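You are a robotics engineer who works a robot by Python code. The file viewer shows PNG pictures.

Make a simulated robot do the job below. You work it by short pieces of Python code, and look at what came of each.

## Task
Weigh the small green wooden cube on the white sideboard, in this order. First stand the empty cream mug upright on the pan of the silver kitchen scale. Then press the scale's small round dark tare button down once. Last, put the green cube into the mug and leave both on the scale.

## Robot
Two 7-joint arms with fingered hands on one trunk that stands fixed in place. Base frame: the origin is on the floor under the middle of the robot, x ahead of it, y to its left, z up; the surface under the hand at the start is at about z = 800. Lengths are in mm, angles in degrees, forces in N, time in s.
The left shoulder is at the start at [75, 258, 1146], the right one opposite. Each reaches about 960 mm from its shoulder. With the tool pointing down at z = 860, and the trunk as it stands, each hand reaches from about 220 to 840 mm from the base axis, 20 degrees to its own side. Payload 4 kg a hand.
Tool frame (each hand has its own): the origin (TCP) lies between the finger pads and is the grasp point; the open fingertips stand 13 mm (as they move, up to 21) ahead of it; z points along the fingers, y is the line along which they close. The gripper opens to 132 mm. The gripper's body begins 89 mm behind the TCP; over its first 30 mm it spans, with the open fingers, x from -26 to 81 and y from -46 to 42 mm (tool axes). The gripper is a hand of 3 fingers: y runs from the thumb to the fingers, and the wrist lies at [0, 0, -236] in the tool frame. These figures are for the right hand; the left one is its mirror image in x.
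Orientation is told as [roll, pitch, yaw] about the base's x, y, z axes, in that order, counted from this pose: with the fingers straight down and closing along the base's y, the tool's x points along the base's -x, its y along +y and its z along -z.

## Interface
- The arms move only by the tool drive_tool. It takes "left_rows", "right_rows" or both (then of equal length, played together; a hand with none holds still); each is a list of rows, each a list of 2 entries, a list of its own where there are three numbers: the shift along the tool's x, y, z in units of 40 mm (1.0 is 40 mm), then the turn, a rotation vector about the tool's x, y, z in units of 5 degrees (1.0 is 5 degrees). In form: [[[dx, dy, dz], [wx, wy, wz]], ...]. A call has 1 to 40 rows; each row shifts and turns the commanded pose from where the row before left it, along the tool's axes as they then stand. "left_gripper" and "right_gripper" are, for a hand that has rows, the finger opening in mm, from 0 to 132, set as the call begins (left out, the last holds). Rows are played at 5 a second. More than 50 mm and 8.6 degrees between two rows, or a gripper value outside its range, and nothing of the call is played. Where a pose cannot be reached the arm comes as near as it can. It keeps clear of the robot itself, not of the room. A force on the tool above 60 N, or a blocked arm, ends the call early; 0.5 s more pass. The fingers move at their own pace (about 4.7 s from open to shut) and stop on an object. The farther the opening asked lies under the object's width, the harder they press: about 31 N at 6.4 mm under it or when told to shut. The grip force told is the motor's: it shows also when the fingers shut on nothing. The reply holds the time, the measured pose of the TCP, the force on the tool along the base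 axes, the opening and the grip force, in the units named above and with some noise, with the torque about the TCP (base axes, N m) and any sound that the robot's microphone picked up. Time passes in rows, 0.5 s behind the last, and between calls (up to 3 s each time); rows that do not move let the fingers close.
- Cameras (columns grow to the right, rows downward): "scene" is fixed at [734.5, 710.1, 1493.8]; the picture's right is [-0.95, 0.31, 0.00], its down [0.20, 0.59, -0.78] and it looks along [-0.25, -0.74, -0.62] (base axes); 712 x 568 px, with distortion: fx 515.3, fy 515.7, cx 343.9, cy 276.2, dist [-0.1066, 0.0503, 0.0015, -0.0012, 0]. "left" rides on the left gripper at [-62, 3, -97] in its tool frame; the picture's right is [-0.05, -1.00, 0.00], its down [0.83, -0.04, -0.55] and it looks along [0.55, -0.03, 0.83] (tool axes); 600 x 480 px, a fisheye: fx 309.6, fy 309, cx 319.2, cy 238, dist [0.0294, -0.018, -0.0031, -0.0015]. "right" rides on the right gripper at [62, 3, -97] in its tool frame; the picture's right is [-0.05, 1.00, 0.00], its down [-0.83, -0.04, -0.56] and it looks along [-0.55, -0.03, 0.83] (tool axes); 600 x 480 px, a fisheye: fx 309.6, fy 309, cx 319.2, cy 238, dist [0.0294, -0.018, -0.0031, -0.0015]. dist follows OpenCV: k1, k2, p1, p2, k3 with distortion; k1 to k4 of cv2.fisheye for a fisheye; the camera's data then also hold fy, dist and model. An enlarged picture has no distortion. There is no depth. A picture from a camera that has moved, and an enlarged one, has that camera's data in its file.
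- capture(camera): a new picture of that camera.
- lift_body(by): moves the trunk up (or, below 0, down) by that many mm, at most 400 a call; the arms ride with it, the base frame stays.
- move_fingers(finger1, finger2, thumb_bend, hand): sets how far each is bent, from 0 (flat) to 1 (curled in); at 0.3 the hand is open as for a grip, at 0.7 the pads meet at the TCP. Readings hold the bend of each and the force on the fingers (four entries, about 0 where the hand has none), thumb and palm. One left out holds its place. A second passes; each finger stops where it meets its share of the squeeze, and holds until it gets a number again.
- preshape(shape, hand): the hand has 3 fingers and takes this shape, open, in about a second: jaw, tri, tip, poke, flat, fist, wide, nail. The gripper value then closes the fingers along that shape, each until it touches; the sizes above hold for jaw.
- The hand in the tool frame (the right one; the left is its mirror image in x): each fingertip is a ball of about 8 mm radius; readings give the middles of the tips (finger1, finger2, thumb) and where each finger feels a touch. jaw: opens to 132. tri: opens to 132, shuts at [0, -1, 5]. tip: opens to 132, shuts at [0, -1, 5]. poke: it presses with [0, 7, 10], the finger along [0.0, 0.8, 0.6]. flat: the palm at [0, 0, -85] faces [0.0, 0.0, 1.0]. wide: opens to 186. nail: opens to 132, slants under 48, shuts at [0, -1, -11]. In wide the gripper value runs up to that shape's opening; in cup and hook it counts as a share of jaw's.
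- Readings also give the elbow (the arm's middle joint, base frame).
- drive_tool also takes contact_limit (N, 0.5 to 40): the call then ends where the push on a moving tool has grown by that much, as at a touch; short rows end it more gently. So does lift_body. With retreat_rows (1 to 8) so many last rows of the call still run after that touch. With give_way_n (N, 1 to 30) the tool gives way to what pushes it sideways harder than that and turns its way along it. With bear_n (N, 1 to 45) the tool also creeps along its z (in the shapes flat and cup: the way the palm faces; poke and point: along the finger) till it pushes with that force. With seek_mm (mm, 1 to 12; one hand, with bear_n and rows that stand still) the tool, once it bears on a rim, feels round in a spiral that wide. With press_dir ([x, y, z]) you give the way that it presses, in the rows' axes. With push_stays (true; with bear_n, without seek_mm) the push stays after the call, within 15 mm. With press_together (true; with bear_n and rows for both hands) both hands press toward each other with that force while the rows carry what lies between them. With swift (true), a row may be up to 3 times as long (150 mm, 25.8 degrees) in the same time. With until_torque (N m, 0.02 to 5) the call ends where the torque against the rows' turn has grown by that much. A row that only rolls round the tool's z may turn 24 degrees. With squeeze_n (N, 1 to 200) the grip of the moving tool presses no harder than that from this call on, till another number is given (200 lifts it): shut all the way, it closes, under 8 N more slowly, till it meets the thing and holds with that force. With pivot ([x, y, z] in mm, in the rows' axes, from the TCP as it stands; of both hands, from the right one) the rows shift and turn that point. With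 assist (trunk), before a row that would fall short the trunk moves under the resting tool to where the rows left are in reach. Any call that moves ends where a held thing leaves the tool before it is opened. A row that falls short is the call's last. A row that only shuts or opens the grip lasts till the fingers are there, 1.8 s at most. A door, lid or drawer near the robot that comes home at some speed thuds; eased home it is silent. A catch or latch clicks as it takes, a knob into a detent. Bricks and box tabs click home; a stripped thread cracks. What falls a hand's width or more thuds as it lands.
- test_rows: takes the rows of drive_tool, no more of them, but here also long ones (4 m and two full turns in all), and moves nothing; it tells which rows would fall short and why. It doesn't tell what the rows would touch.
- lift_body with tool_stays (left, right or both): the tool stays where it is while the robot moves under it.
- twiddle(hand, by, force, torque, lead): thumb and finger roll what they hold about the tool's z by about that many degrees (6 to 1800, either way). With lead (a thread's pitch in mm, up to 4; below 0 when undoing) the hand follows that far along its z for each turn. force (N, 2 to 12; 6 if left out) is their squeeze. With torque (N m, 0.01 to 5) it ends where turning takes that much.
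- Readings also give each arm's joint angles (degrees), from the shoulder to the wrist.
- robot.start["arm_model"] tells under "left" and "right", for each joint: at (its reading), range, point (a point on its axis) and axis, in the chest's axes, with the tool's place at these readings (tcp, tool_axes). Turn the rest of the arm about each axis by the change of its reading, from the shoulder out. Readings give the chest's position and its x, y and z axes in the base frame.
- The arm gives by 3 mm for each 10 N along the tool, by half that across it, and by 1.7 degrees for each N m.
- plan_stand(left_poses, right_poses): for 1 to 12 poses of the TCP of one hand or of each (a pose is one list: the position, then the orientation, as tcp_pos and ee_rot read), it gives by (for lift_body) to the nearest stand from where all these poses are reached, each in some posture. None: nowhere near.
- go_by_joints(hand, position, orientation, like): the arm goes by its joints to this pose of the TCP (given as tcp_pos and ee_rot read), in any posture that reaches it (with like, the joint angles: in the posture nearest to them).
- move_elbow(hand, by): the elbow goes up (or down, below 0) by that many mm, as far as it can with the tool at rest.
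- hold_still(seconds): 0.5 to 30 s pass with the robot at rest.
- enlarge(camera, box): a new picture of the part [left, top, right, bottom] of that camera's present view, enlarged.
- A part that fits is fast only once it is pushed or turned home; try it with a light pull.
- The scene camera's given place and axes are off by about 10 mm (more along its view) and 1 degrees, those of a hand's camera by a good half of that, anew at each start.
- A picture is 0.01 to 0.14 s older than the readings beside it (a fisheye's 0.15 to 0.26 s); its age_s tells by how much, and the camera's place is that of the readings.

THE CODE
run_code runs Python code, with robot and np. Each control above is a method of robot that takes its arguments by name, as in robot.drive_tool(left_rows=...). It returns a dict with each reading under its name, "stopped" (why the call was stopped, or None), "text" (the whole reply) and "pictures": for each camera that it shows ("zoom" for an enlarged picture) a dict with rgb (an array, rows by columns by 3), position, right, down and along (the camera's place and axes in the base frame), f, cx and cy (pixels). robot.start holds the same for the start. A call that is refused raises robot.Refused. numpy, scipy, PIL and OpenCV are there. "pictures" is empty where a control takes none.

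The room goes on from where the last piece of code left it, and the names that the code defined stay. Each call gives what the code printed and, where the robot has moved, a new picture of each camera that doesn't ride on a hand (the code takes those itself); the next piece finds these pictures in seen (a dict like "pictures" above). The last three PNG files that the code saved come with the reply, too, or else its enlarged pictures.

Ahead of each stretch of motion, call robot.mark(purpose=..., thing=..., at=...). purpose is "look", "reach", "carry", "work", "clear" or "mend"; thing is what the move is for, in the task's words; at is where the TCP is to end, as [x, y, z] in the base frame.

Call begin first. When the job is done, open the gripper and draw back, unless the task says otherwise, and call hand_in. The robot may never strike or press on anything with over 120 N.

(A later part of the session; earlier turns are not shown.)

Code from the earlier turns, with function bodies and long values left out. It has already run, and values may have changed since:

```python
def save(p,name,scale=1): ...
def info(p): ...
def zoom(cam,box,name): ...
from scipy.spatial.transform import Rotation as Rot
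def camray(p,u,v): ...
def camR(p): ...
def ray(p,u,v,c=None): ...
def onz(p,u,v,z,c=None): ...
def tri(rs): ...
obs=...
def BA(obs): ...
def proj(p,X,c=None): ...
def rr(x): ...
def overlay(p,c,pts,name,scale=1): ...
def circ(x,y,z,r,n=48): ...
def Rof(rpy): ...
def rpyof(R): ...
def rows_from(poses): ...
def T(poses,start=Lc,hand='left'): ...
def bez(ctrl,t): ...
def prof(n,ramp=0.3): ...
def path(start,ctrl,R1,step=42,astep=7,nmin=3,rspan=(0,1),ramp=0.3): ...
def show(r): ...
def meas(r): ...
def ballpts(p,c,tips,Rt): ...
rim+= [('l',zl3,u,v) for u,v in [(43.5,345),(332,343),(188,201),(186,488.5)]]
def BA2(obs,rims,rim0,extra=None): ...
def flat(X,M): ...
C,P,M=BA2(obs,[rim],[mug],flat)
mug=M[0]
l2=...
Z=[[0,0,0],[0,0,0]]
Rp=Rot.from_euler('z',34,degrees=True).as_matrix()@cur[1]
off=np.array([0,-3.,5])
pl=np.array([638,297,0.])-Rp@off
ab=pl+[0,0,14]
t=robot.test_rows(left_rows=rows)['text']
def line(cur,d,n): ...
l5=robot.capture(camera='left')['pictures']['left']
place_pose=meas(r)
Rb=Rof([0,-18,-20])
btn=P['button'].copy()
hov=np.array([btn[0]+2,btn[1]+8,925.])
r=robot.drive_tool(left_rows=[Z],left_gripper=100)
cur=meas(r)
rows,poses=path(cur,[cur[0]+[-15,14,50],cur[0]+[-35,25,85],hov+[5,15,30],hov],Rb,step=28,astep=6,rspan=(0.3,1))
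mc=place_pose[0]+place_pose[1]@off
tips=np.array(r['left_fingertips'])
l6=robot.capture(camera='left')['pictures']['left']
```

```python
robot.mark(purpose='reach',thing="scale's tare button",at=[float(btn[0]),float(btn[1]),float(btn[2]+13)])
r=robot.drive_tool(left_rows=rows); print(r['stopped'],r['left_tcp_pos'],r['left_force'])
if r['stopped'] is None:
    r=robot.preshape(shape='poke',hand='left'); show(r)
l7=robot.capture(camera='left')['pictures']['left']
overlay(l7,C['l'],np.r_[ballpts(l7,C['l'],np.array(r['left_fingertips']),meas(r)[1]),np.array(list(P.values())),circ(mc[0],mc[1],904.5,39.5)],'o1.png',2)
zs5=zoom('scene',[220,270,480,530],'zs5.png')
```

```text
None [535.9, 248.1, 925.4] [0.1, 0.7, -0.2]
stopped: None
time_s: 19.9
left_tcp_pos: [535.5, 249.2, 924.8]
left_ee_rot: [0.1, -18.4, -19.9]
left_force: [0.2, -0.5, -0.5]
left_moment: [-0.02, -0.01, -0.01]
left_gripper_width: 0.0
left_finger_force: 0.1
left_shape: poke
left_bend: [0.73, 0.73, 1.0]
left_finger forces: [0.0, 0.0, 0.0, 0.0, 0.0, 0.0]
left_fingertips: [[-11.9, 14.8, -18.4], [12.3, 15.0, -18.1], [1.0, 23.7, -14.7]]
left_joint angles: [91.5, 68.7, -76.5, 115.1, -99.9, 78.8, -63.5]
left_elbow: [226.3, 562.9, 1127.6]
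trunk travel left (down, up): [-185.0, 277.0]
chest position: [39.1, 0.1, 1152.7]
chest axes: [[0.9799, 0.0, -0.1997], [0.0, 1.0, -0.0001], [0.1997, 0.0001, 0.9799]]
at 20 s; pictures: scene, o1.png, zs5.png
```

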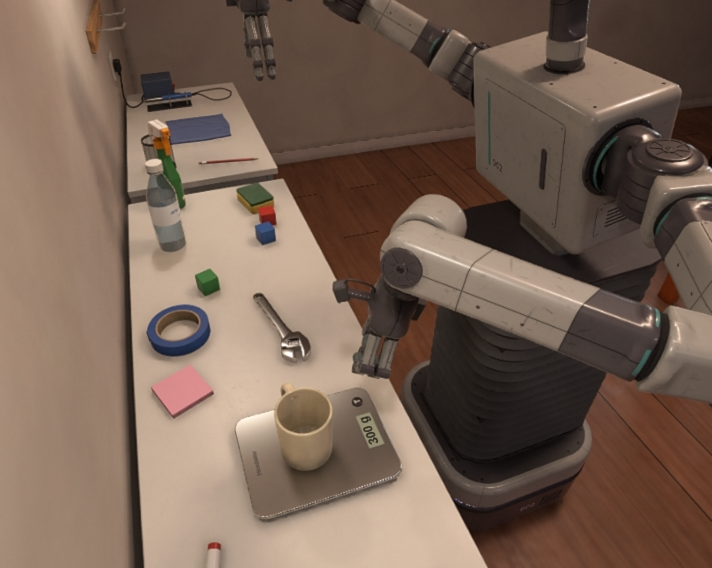

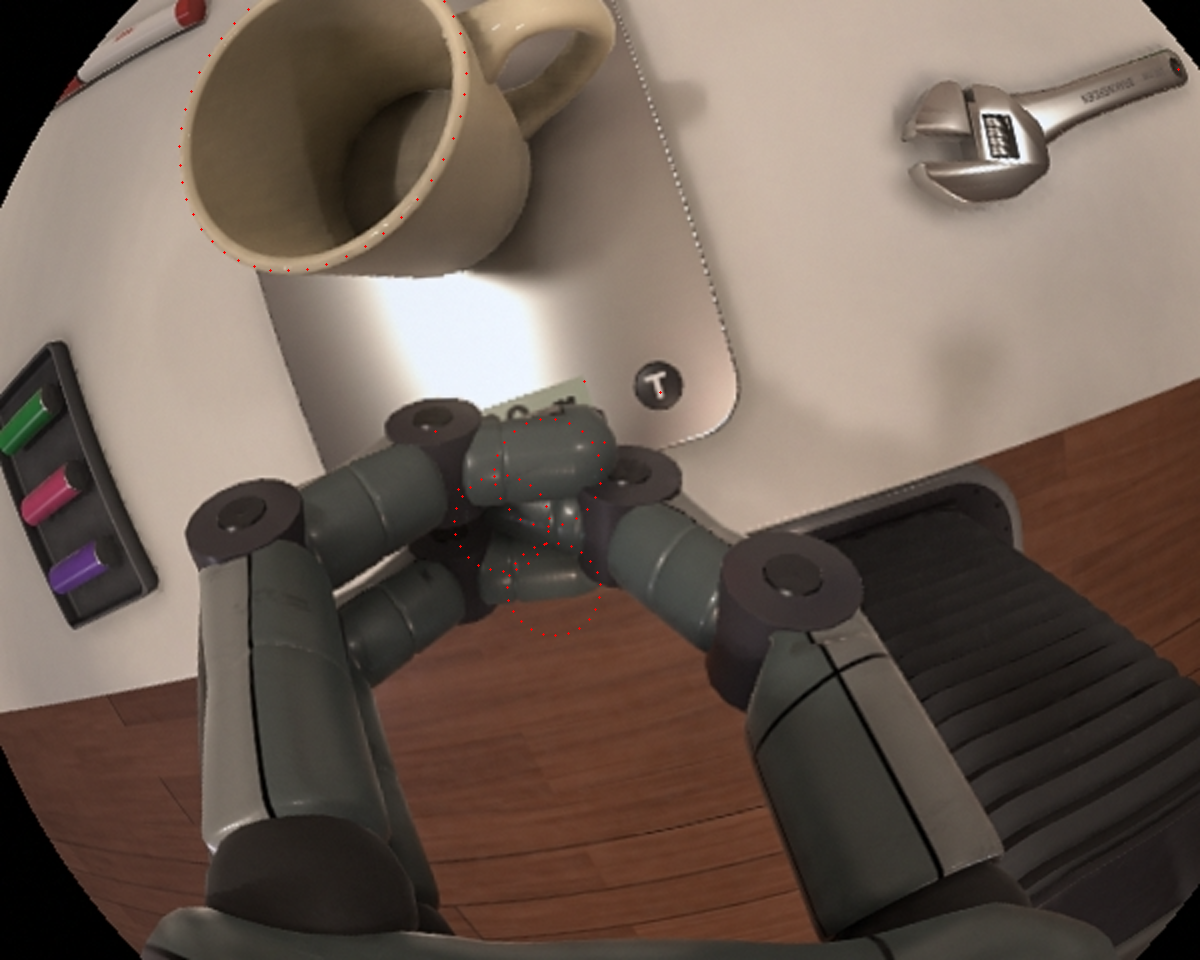

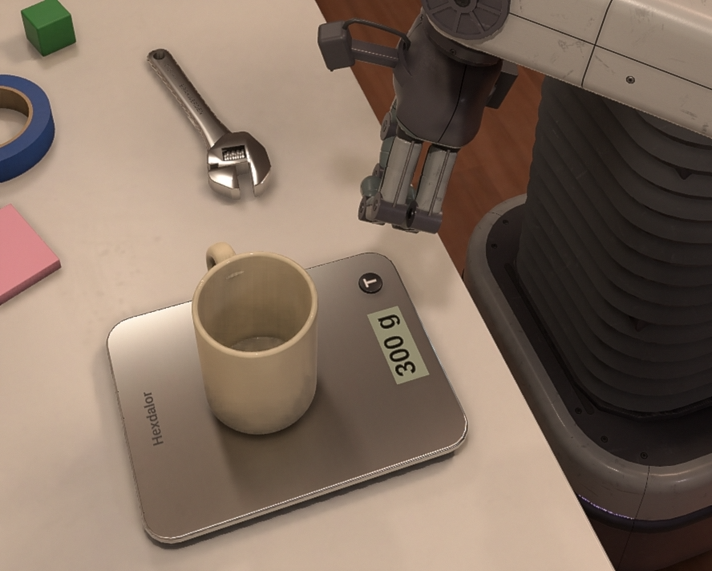

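```python
zl5=zoom('left',[260,140,390,250],'zl5.png'); print(info(zl5))
zl6=zoom('left',[80,0,300,150],'zl6.png')
zs6=zoom('scene',[255,370,395,482],'zs6.png')
```

```text
{'position': array([ 564.7,  241.1, 1036.5]), 'right': array([-0.29, -0.96,  0.01]), 'down': array([-0.92,  0.29,  0.26]), 'along': array([-0.26,  0.07, -0.96]), 'f': 1364.8, 'cx': 272.4, 'cy': 500.1, 'age_s': 0.188, 'rgb': (600, 600, 3)}
at 20 s; pictures: zl5.png, zl6.png, zs6.png
```

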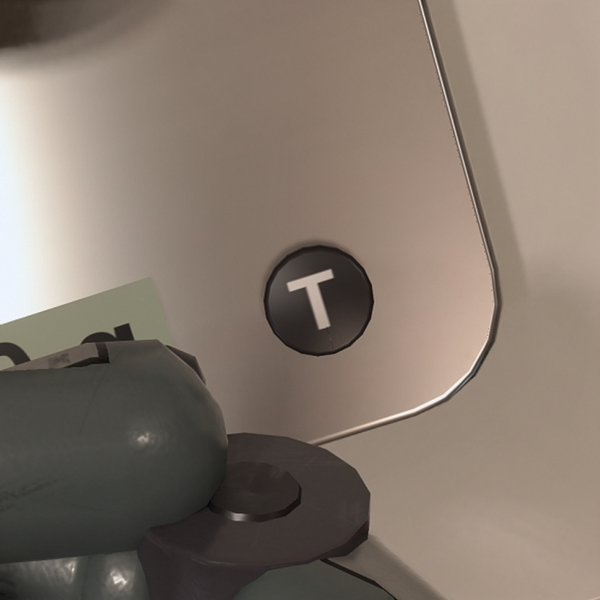

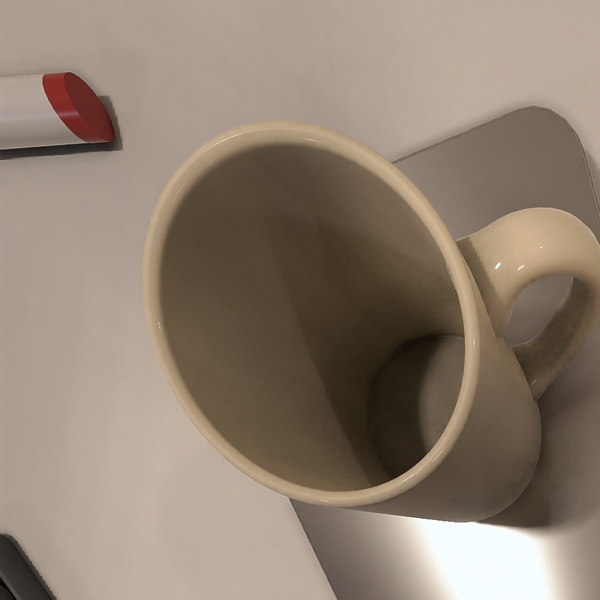

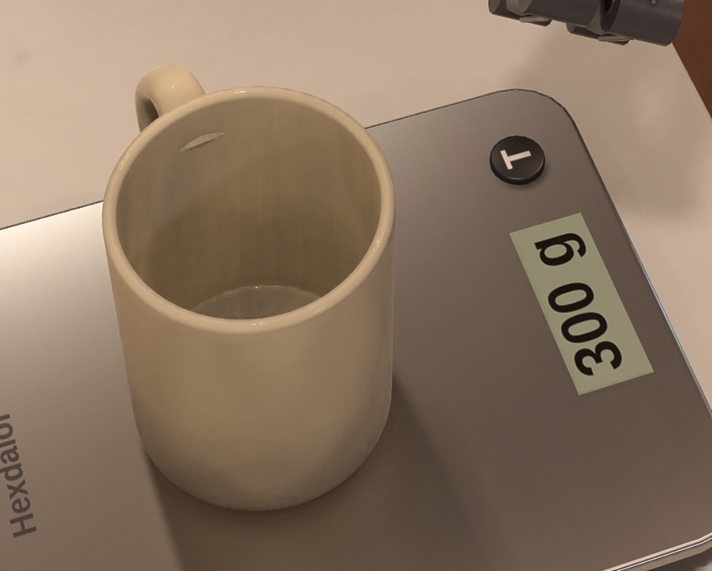

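```python
obs['button'].append(('l',zl5,318.5,300.5)); obs['lcd_far_r'].append(('l',zl5,152,277))
obs['wr_hole'].append(('l',l7,1179/2-.25,68/2-.25))
rim2=[('s',zs6,u,v) for u,v in [(102.5,218),(395,200),(258,87),(247,333),(140,132),(360,125)]]+[('l',zl6,u,v) for u,v in [(143,280),(280,121),(481,345),(335,506)]]
rim+= [('l',l2,u/1.5-.17,v/1.5-.17) for u,v in [(291,348),(683,348),(487,155),(487,543)]]
C,P,M=BA2(obs,[rim,rim2],[mug,[638,298,904,39.5]],flat); print(C,M)
for k in P: print(k,P[k])
print('button dia',np.linalg.norm(onz(zl5,264,300,P['button'][2],C['l'])-onz(zl5,373,300,P['button'][2],C['l'])))
```

```text
cost 33.47782569940349 V [[-0.23  0.32 -0.   -0.02 -0.02 -0.04]
 [ 0.33 -0.31  0.16  0.01 -0.    0.01]
 [ 0.24  0.38  0.39 -0.    0.01  0.04]
 [-0.32 -0.43 -0.56  0.01 -0.01 -0.  ]] sd l [1.74 1.72 2.92 0.17 0.13 0.2 ] sd M [[1.48 1.87 3.   0.21]
 [1.89 2.15 3.21 0.29]]
{'s': array([ 7.  ,  4.18,  1.83, -0.64,  0.85,  0.34]), 'l': array([ 0.65, -1.79, -0.72, -0.  , -1.07,  0.26]), 'r': array([ 0.43,  1.12, -8.05,  0.43, -0.04, -0.3 ])} [[ 674.98 -237.81  889.12   39.69]
 [ 638.44  297.41  907.33   39.78]]
button [538.07 242.33 815.12]
lcd_far_r [549.85 267.27 813.65]
lcd_near_r [525.93 267.35 813.39]
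lcd_near_l [525.97 327.31 813.33]
lcd_far_l [549.91 327.33 813.5 ]
wr_hole [632.18 -74.43 802.67]
g_far_r [ 746.28 -148.57  829.62]
g_far_l [ 734.9  -115.44  829.4 ]
g_near_l [ 702.47 -127.16  830.35]
g_near_r [ 713.67 -159.86  829.38]
g_near_l_b [ 702.43 -127.26  795.91]
b_far_r [ 593.73 -286.07  829.16]
b_far_l [ 586.53 -251.99  829.57]
b_near_l [ 552.61 -259.02  829.54]
b_near_r [ 559.91 -293.09  829.47]
button dia 17.635342077082075
at 20 s; pictures: none, as the robot has not moved
```

```python
btn=P['button'].copy(); mug2=M[1].copy()
cur=meas(r)
tg=btn+[0,0,8+24]-cur[1]@np.array([0,1,5.])
rows,poses=path(cur,[tg],cur[1],step=25)
print(tg,len(rows))
r=robot.drive_tool(left_rows=rows); show(r)
l8=robot.capture(camera='left')['pictures']['left']
overlay(l8,C['l'],np.r_[ballpts(l8,C['l'],np.array(r['left_fingertips']),meas(r)[1]),np.array(list(P.values())),circ(*mug2)],'o1.png',2)
zs7=zoom('scene',[290,320,430,440],'zs7.png')
```

```text
[536.25 241.92 851.87] 4
stopped: None
time_s: 21.2
left_tcp_pos: [537.2, 241.4, 853.8]
left_ee_rot: [0.1, -18.4, -19.9]
left_force: [-0.7, 0.3, -0.2]
left_moment: [0.02, 0.0, -0.01]
left_gripper_width: 0.0
left_finger_force: 0.1
left_shape: poke
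left_bend: [0.73, 0.72, 1.0]
left_finger forces: [0.0, 0.0, 0.1, 0.0, 0.1, 0.0]
left_fingertips: [[-12.3, 17.1, -20.3], [11.8, 17.0, -20.9], [-0.2, 25.9, -18.8]]
left_joint angles: [86.9, 67.2, -82.0, 114.1, -106.3, 71.0, -61.5]
left_elbow: [227.8, 561.4, 1112.3]
left joints allow a turn about the tool's z of: [110.0, -230.0]
trunk travel left (down, up): [-185.0, 277.0]
chest position: [39.1, 0.1, 1153.0]
chest axes: [[0.9799, 0.0, -0.1995], [0.0, 1.0, -0.0001], [0.1995, 0.0001, 0.9799]]
at 21 s; pictures: scene, o1.png, zs7.png
```

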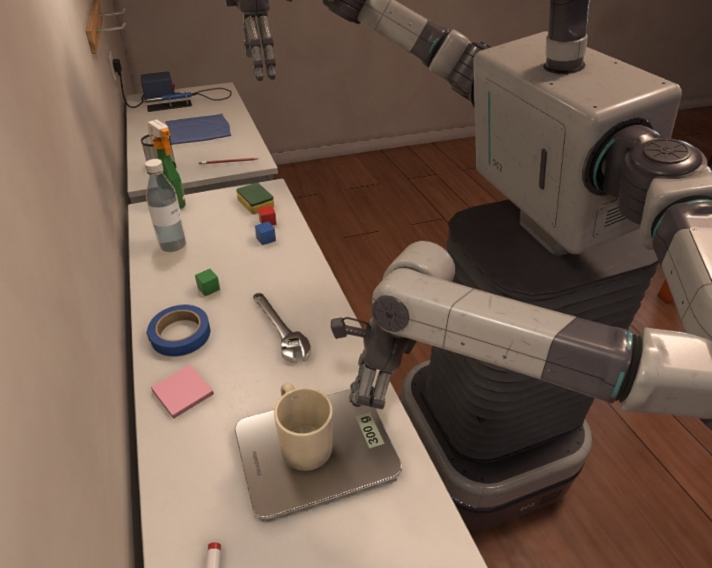

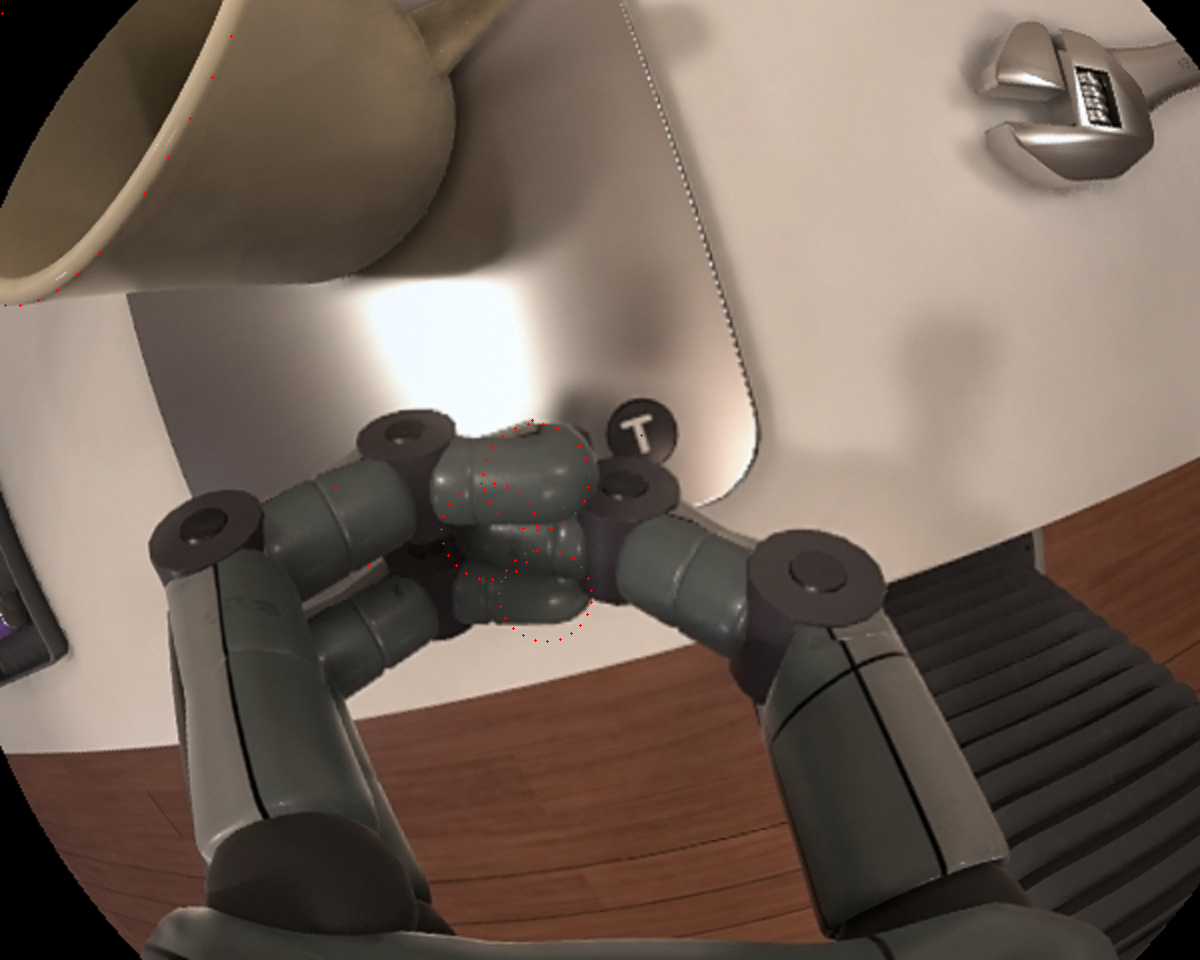

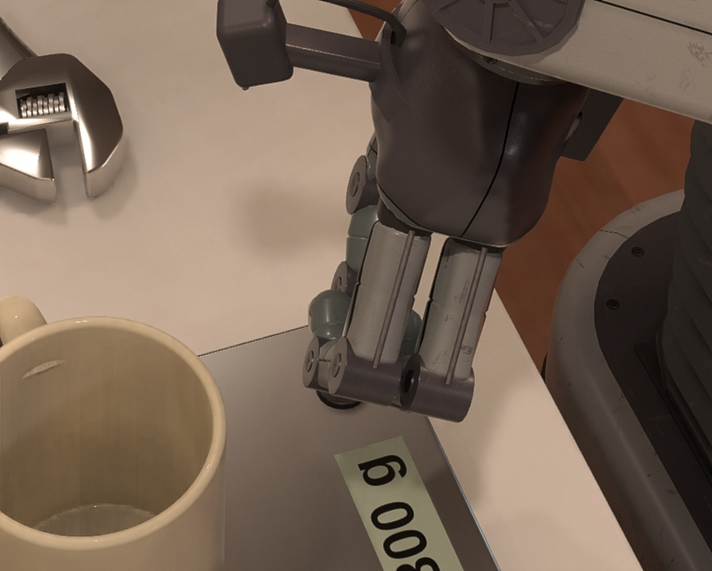

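```python
r=robot.move_fingers(thumb_bend=0.72,hand='left'); show(r)
l9=robot.capture(camera='left')['pictures']['left']
overlay(l9,C['l'],np.r_[ballpts(l9,C['l'],np.array(r['left_fingertips']),meas(r)[1]),np.array(list(P.values())),circ(*mug2)],'o1.png',2)
zs7=zoom('scene',[290,320,430,440],'zs7.png')
```

```text
stopped: None
time_s: 22.9
left_tcp_pos: [537.1, 241.4, 853.8]
left_ee_rot: [0.2, -18.5, -19.9]
left_force: [0.3, -0.3, 0.7]
left_mean force: [0.09, -0.09, -0.05]
left_moment: [0.01, 0.01, 0.01]
left_gripper_width: 0.0
left_finger_force: 0.1
left_shape: fingers
left_bend: [0.75, 0.74, 0.97]
left_finger forces: [0.0, 0.0, 0.0, 0.0, 0.0, 0.0]
left_fingertips: [[-12.1, 15.1, -22.2], [12.4, 15.1, -23.0], [-0.1, 21.8, -22.7]]
left_joint angles: [86.9, 67.2, -82.0, 114.1, -106.3, 71.0, -61.5]
left_elbow: [227.8, 561.4, 1112.3]
trunk travel left (down, up): [-185.0, 277.0]
chest position: [40.6, 0.0, 1152.8]
chest axes: [[0.9799, 0.0, -0.1995], [0.0, 1.0, -0.0001], [0.1995, 0.0001, 0.9799]]
at 23 s; pictures: scene, o1.png, zs7.png
```

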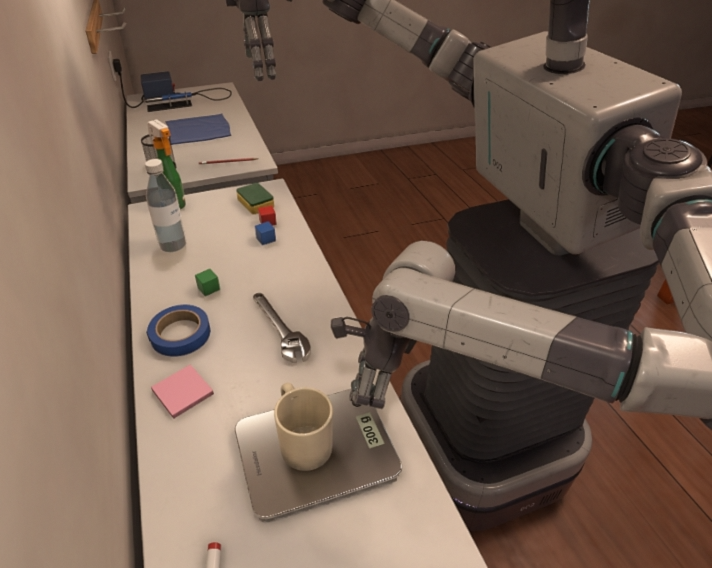

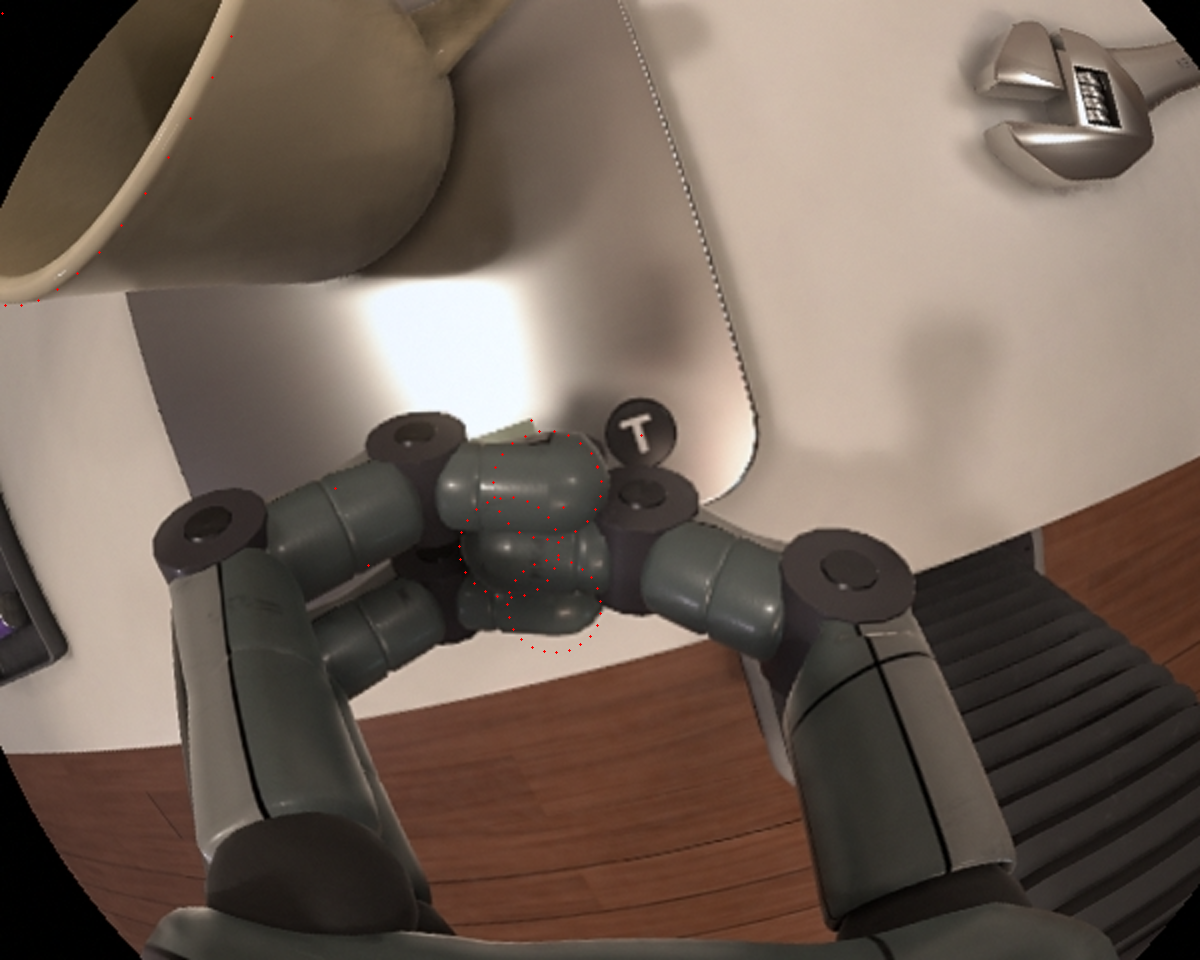

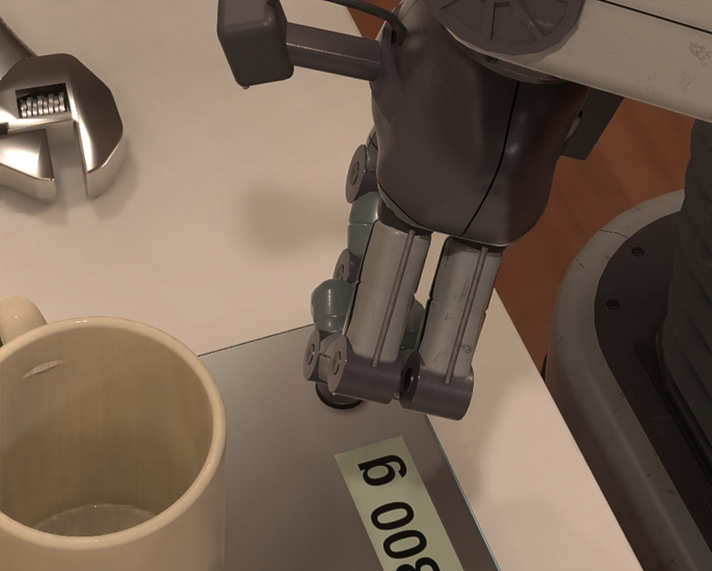

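```python
robot.mark(purpose='mend',thing="fingers, for the scale's tare button",at=[float(x) for x in r['left_tcp_pos']])
r=robot.move_fingers(finger1=0.62,finger2=0.62,thumb_bend=0.97,hand='left'); show(r)
l9=robot.capture(camera='left')['pictures']['left']
overlay(l9,C['l'],np.r_[ballpts(l9,C['l'],np.array(r['left_fingertips']),meas(r)[1]),np.array(list(P.values())),circ(*mug2)],'o1.png',2)
zs7=zoom('scene',[290,320,430,440],'zs7.png')
```

```text
stopped: None
time_s: 24.2
left_tcp_pos: [537.2, 241.7, 853.5]
left_ee_rot: [0.2, -18.4, -19.9]
left_force: [0.2, 0.2, -0.3]
left_mean force: [-0.09, -0.37, -0.02]
left_moment: [0.01, -0.01, 0.02]
left_gripper_width: 3.3
left_finger_force: 0.1
left_shape: fingers
left_bend: [0.76, 0.76, 0.91]
left_finger forces: [0.0, 0.0, 0.0, 0.0, 0.1, 0.0]
left_fingertips: [[-11.9, 6.3, -13.2], [12.4, 6.8, -14.0], [0.2, 19.0, -18.8]]
left_joint angles: [86.8, 67.2, -82.0, 114.1, -106.3, 70.9, -61.5]
left_elbow: [227.8, 561.4, 1112.3]
trunk travel left (down, up): [-185.0, 277.0]
chest position: [40.6, 0.0, 1152.8]
chest axes: [[0.9799, 0.0, -0.1995], [0.0, 1.0, -0.0001], [0.1995, 0.0001, 0.9799]]
at 24 s; pictures: scene, o1.png, zs7.png
```

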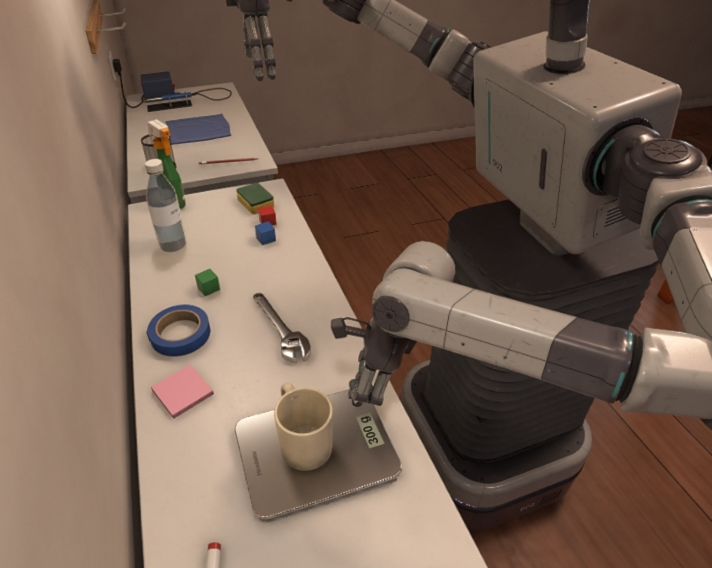

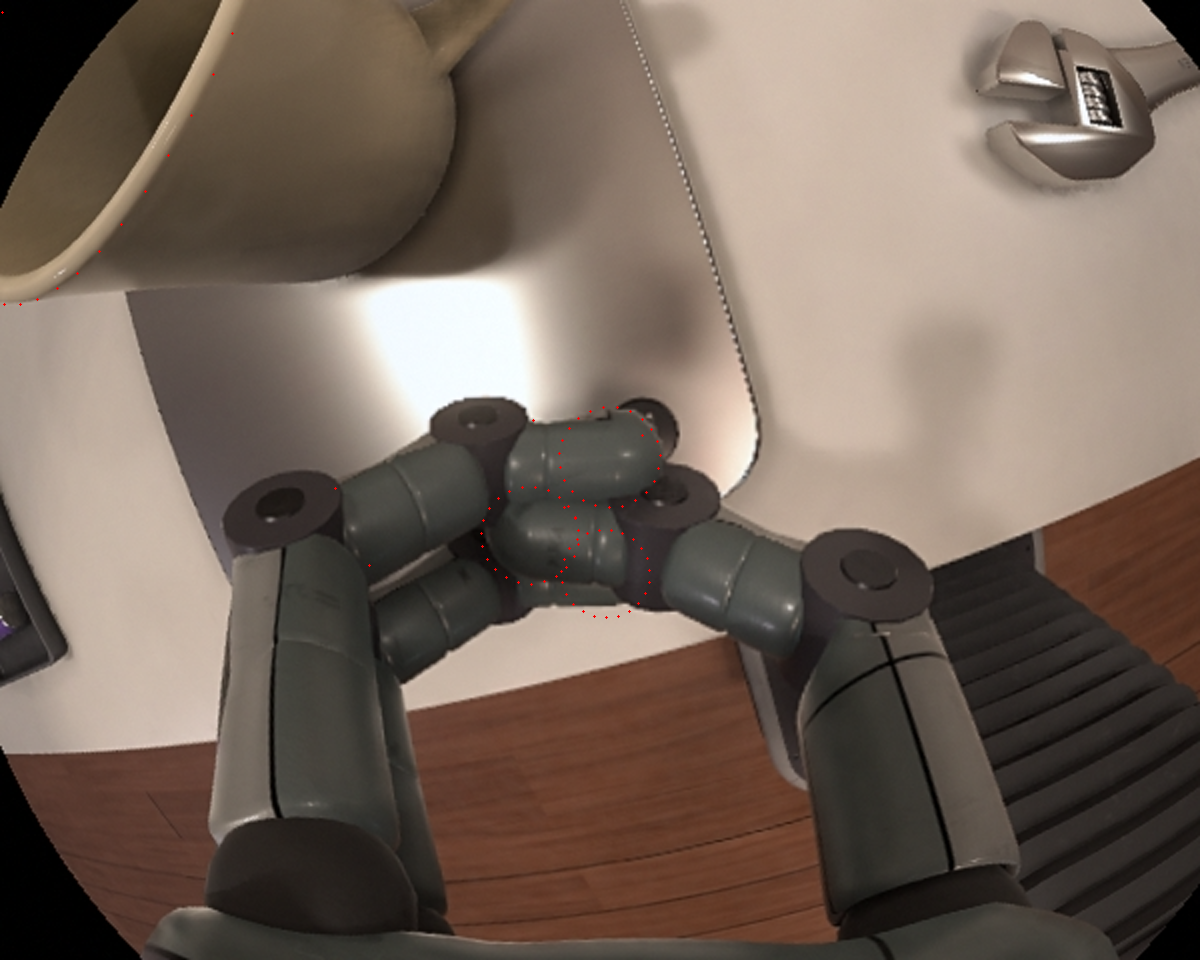

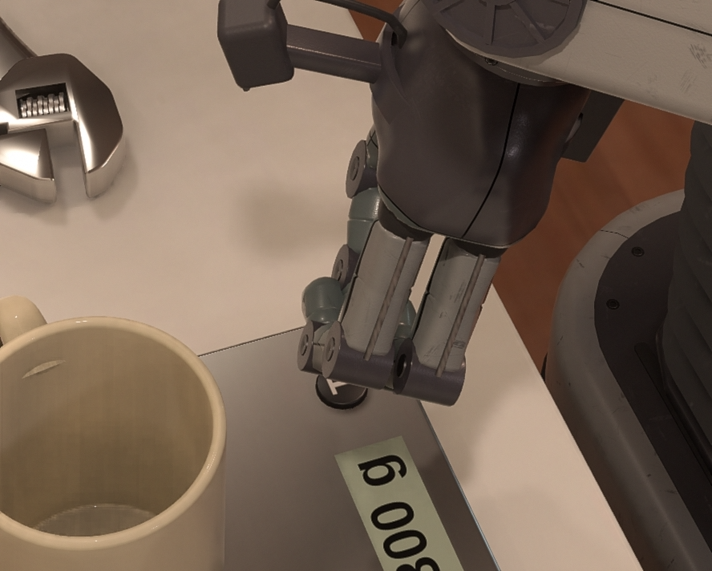

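```python
r=robot.hold_still(seconds=0.6); show(r)
l9=robot.capture(camera='left')['pictures']['left']
overlay(l9,C['l'],np.r_[ballpts(l9,C['l'],np.array(r['left_fingertips']),meas(r)[1]),np.array(list(P.values())),circ(*mug2)],'o1.png',2)
```

```text
stopped: None
time_s: 24.8
left_tcp_pos: [537.2, 241.7, 853.5]
left_ee_rot: [0.2, -18.4, -19.9]
left_force: [-0.3, 0.0, -0.3]
left_mean force: [-0.08, 0.02, -0.28]
left_moment: [0.0, 0.02, 0.0]
left_gripper_width: 3.7
left_finger_force: 0.1
left_shape: fingers
left_bend: [0.75, 0.75, 0.92]
left_finger forces: [0.0, 0.0, 0.0, 0.1, 0.0, 0.0]
left_fingertips: [[-11.4, 4.7, -10.1], [11.9, 5.6, -10.2], [-0.2, 17.9, -17.1]]
left_joint angles: [86.8, 67.2, -82.0, 114.1, -106.3, 70.9, -61.5]
left_elbow: [227.8, 561.4, 1112.3]
trunk travel left (down, up): [-185.0, 277.0]
chest position: [40.6, 0.0, 1152.8]
chest axes: [[0.9799, 0.0, -0.1995], [0.0, 1.0, -0.0001], [0.1995, 0.0001, 0.9799]]
at 25 s; pictures: scene, o1.png
```

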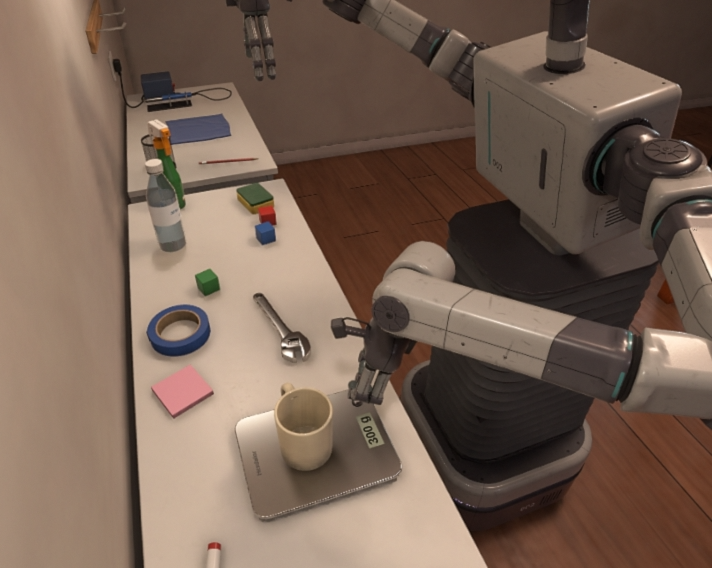

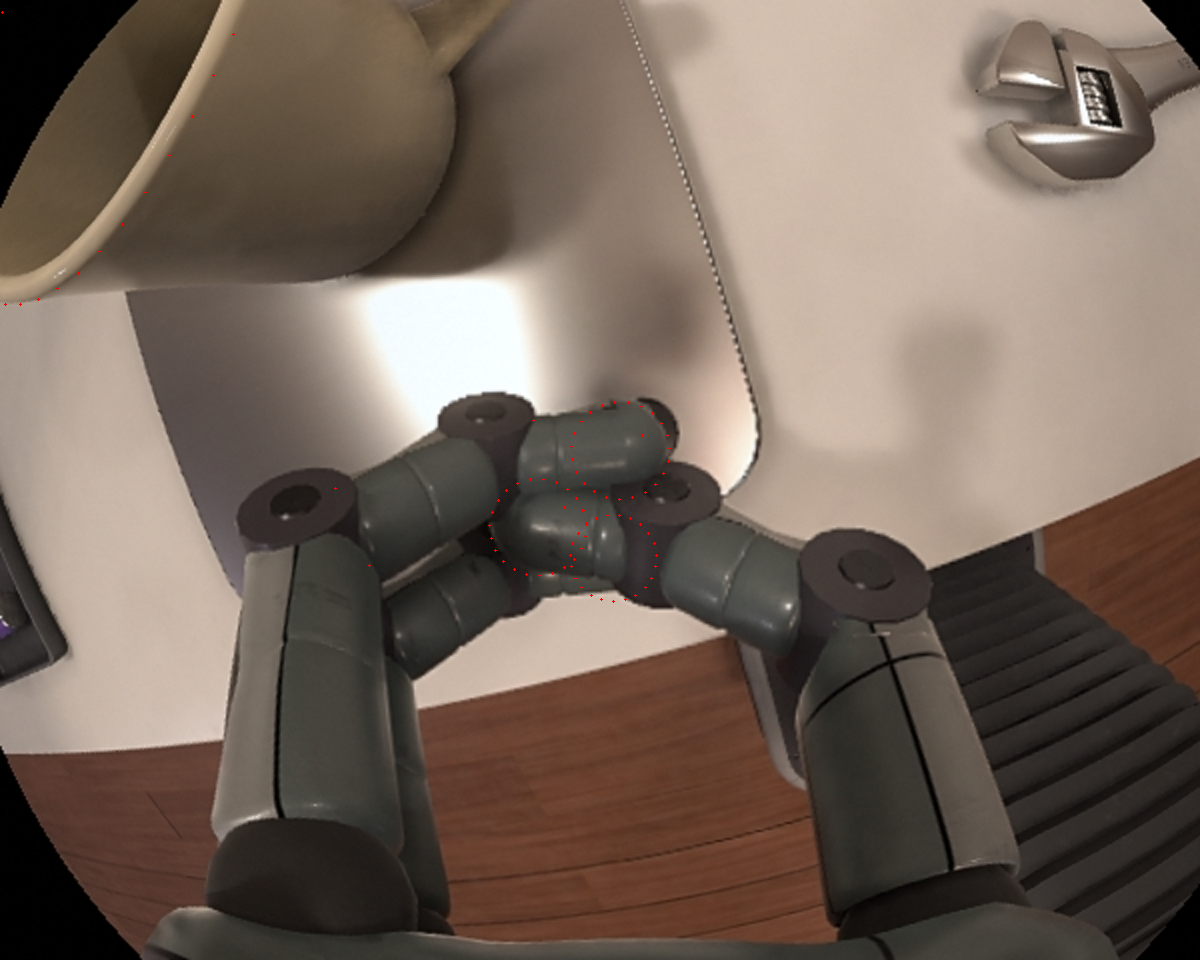

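```python
r=robot.move_fingers(finger1=0.52,finger2=0.52,hand='left'); show(r)
l9=robot.capture(camera='left')['pictures']['left']
overlay(l9,C['l'],np.r_[ballpts(l9,C['l'],np.array(r['left_fingertips']),meas(r)[1]),np.array(list(P.values())),circ(*mug2)],'o1.png',2)
```

```text
stopped: None
time_s: 26.1
left_tcp_pos: [537.2, 241.7, 853.5]
left_ee_rot: [0.2, -18.4, -19.9]
left_force: [-0.2, -0.6, -0.6]
left_mean force: [0.08, -0.29, 0.05]
left_moment: [0.02, -0.01, 0.03]
left_gripper_width: 19.9
left_finger_force: 0.1
left_shape: fingers
left_bend: [0.56, 0.56, 1.0]
left_finger forces: [0.0, 0.0, 0.0, 0.0, 0.0, 0.0]
left_fingertips: [[-12.2, 31.6, 3.6], [11.9, 32.4, 2.9], [0.1, 26.5, -28.5]]
left_joint angles: [86.8, 67.2, -82.0, 114.1, -106.3, 70.9, -61.5]
left_elbow: [227.8, 561.4, 1112.3]
trunk travel left (down, up): [-185.0, 277.0]
chest position: [40.6, 0.0, 1152.8]
chest axes: [[0.9799, 0.0, -0.1995], [0.0, 1.0, -0.0001], [0.1995, 0.0001, 0.9799]]
at 26 s; pictures: scene, o1.png
```

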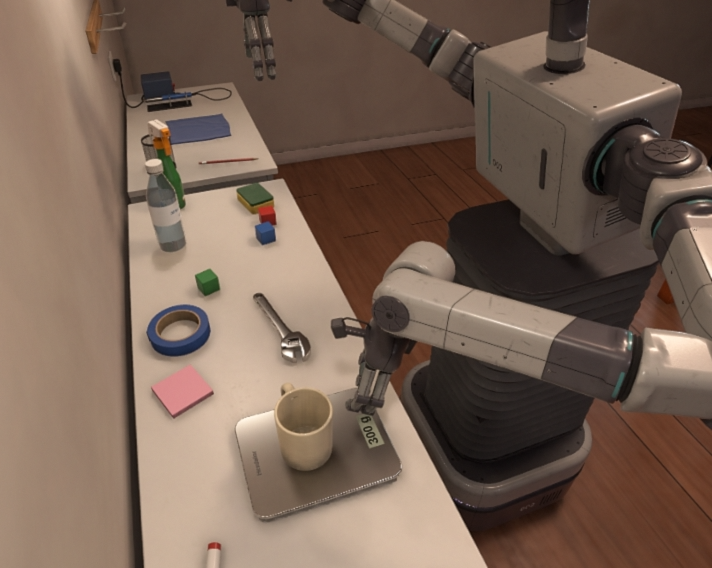

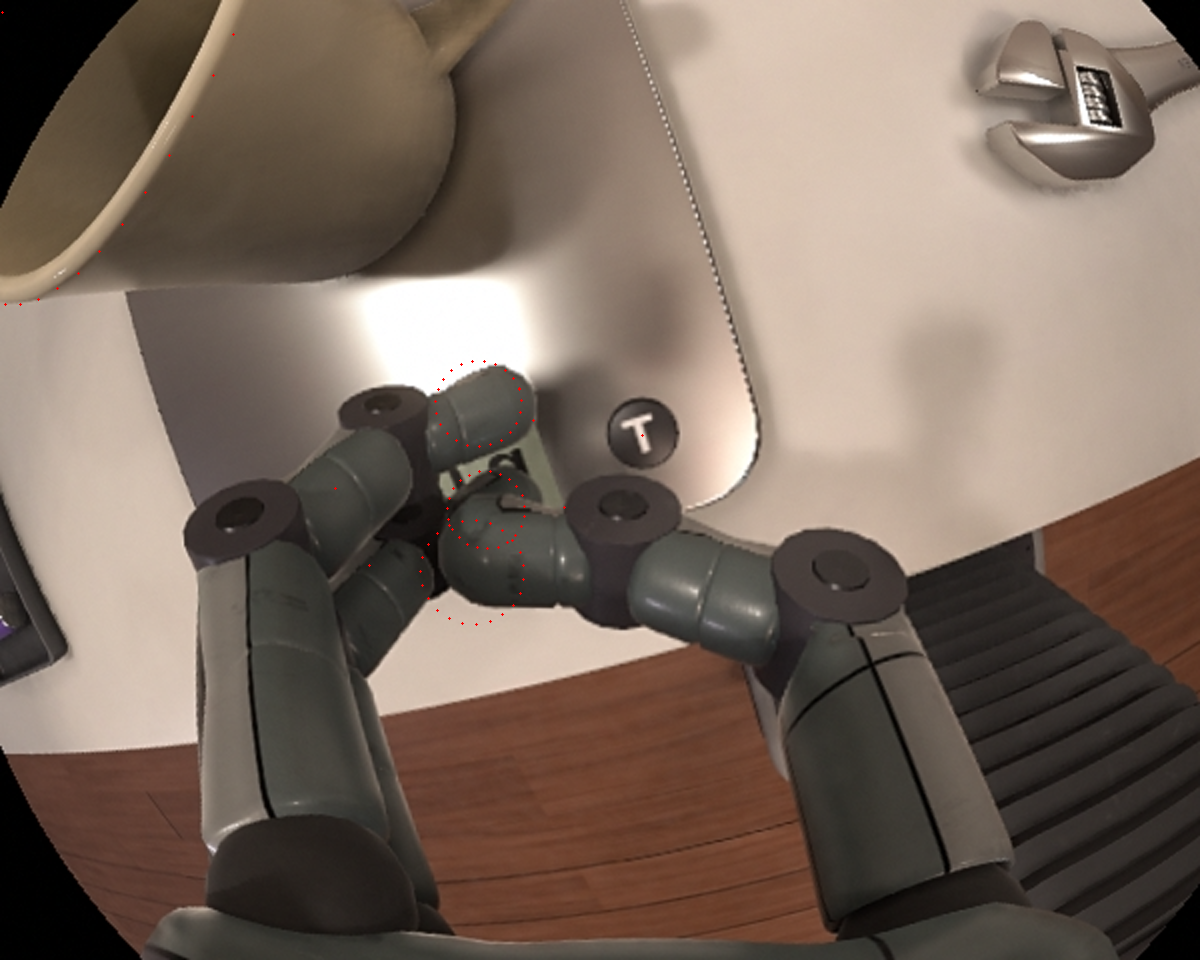

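```python
cur=meas(r); Rb=Rof([0,-25,-20]); tip=np.array([12,37.5,4.8])
tg=btn+[0,0,8+9]-Rb@tip
rows,poses=path(cur,[tg+[0,3,12],tg],Rb,step=20,astep=4)
print(tg,len(rows))
robot.mark(purpose='reach',thing="scale's tare button",at=[float(x) for x in tg])
r=robot.drive_tool(left_rows=rows); show(r)
cur=meas(r); W=cur[0]+np.array(r['left_fingertips'])@cur[1].T; print(W-btn)
l9=robot.capture(camera='left')['pictures']['left']
overlay(l9,C['l'],np.r_[ballpts(l9,C['l'],np.array(r['left_fingertips']),meas(r)[1]),circ(*btn,8.8)],'o1.png',2)
zs7=zoom('scene',[315,350,405,425],'zs7.png')
overlay(zs7,C['s'],np.r_[circ(*btn,8.8),W],'zs7.png')
zr3=zoom('right',[560,85,600,135],'zr3.png')
```

```text
[533.56 204.06 841.55] 3
stopped: None
time_s: 27.2
left_tcp_pos: [533.7, 204.5, 839.6]
left_ee_rot: [-0.1, -25.0, -19.7]
left_force: [-0.6, -1.2, 1.2]
left_moment: [0.03, -0.04, 0.01]
left_gripper_width: 29.1
left_finger_force: 0.7
left_shape: fingers
left_bend: [0.52, 0.52, 1.0]
left_finger forces: [0.0, 1.4, 0.1, 0.0, 0.1, 0.1]
left_fingertips: [[-12.8, 36.5, 5.2], [11.7, 38.2, 4.6], [0.1, 25.6, -35.0]]
left_touch: [-, [16.0, 39.3, 13.5], -]
left_joint angles: [84.3, 65.5, -82.4, 118.7, -114.7, 65.9, -53.2]
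left_elbow: [239.3, 555.4, 1098.5]
left joints allow a turn about the tool's z of: [120.0, -230.0]
trunk travel left (down, up): [-185.0, 277.0]
chest position: [40.5, -0.2, 1152.9]
chest axes: [[0.9799, 0.0001, -0.1993], [-0.0001, 1.0, 0.0001], [0.1993, 0.0, 0.9799]]
[[20.94 -8.13 25.12]
 [ 0.38  1.04 15.3 ]
 [-9.72 -8.66 56.11]]
at 27 s; pictures: scene, o1.png, zs7.png, zr3.png
```

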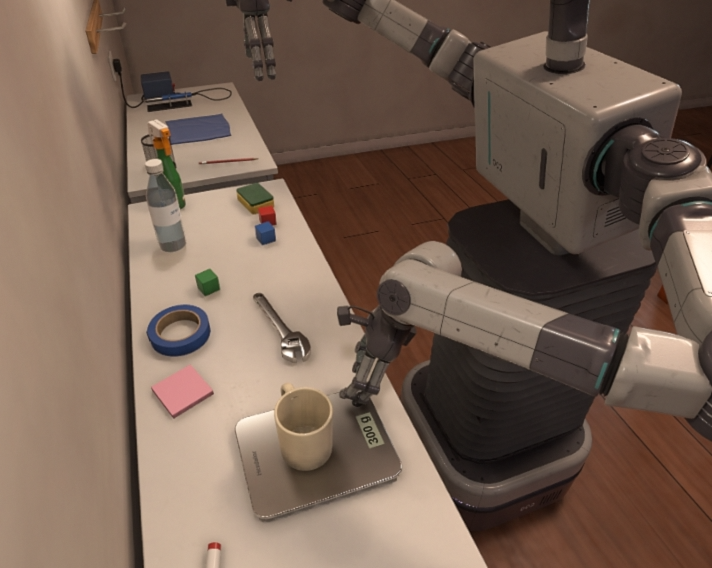

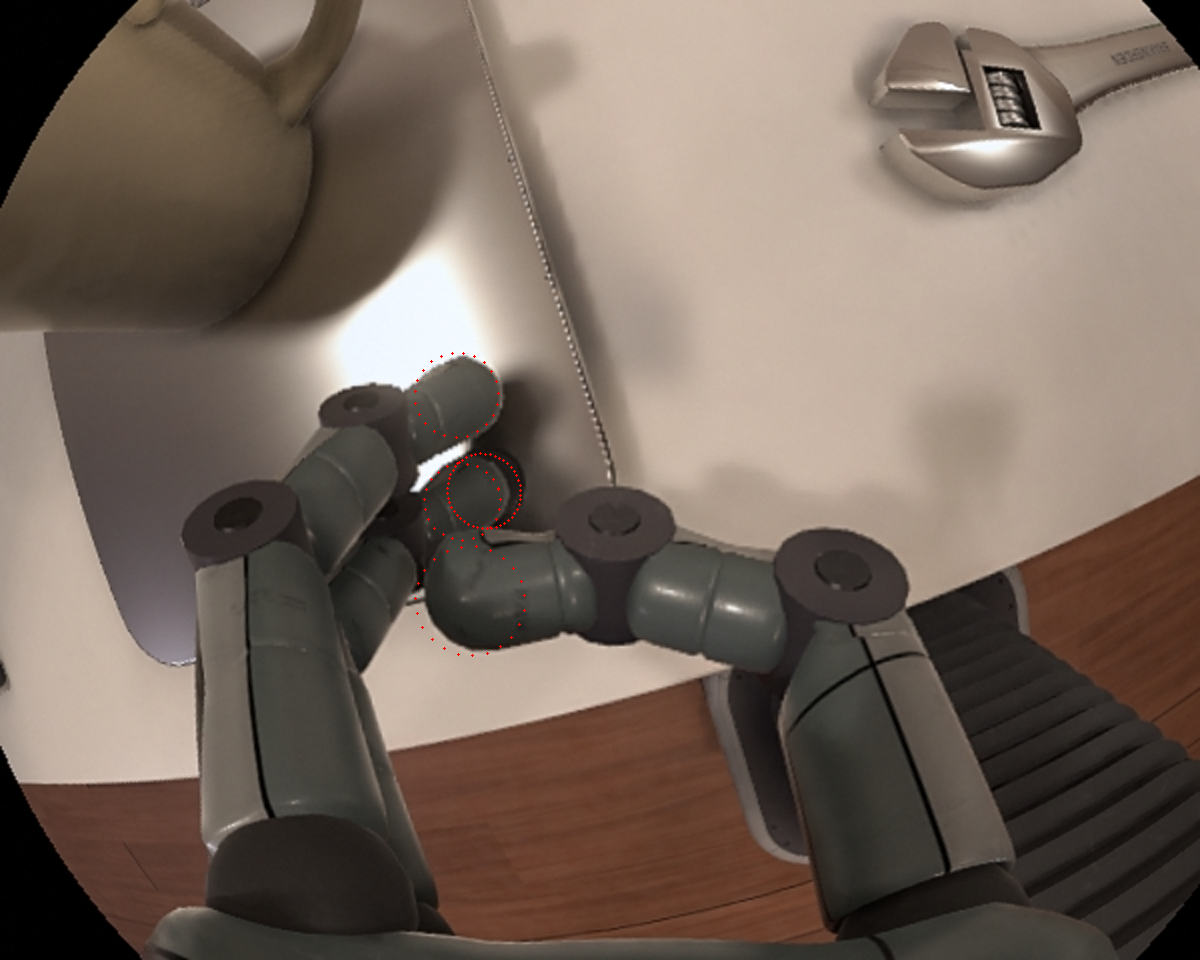

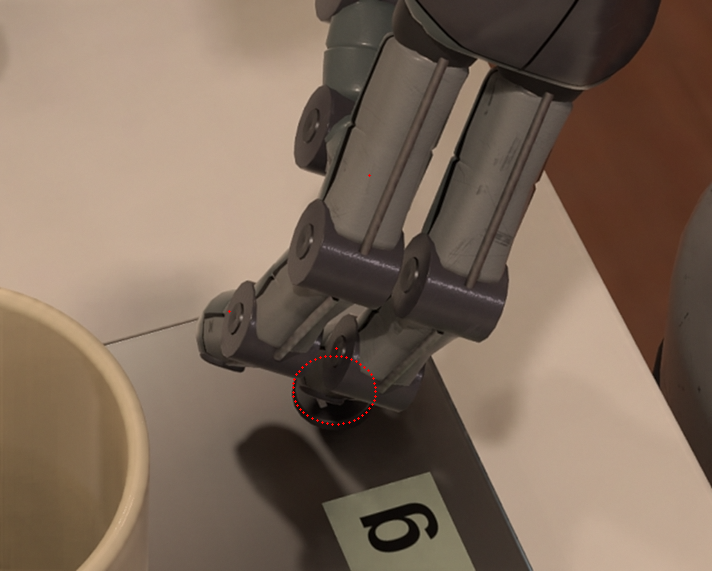

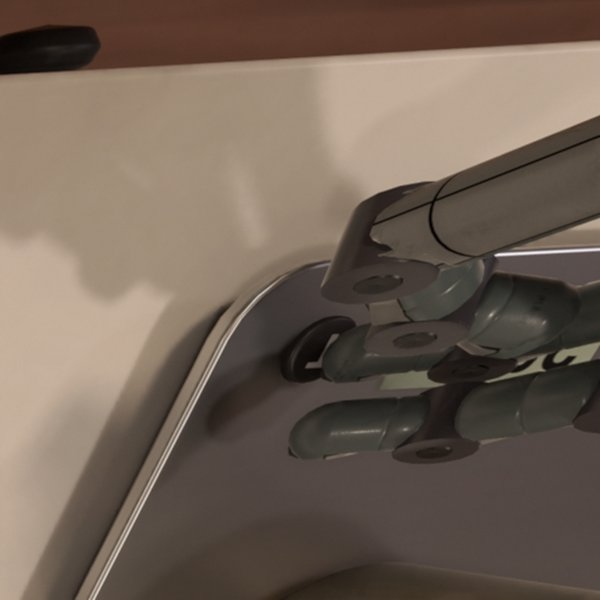

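```python
cur=meas(r)
print(cur[0]+cur[1]@np.array([16,39.3,13.5]))
robot.mark(purpose='work',thing="scale's tare button",at=[float(x) for x in cur[0]+[0,0,-5]])
r=robot.drive_tool(left_rows=line(cur,[0,0,-9],6)+line(cur,[0,0,30],3),contact_limit=5.5,retreat_rows=3); show(r)
l10=robot.capture(camera='left')['pictures']['left']; save(l10,'l10.png',1.5)
zs8=zoom('scene',[220,330,440,530],'zs8.png')
```

```text
[538.69 244.43 820.54]
stopped: None
time_s: 29.5
left_tcp_pos: [534.3, 207.0, 868.0]
left_ee_rot: [-0.2, -25.0, -19.7]
left_force: [-0.5, 0.0, -0.5]
left_moment: [-0.01, 0.0, -0.02]
left_gripper_width: 29.2
left_finger_force: 0.1
left_shape: fingers
left_bend: [0.52, 0.52, 1.0]
left_finger forces: [0.1, 0.0, 0.0, 0.1, 0.0, 0.0]
left_fingertips: [[-12.8, 36.5, 5.2], [11.7, 38.2, 4.6], [0.2, 26.4, -35.3]]
left_joint angles: [86.2, 66.1, -80.2, 119.5, -111.6, 68.7, -54.2]
left_elbow: [236.8, 555.3, 1110.1]
left joints allow a turn about the tool's z of: [120.0, -230.0]
a touch in row 4; it went on from row 7
trunk travel left (down, up): [-185.0, 277.0]
chest position: [40.6, -0.1, 1152.8]
chest axes: [[0.9799, 0.0, -0.1994], [0.0, 1.0, 0.0], [0.1994, 0.0, 0.9799]]
heard: click
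at 30 s; pictures: scene, l10.png, zs8.png
```

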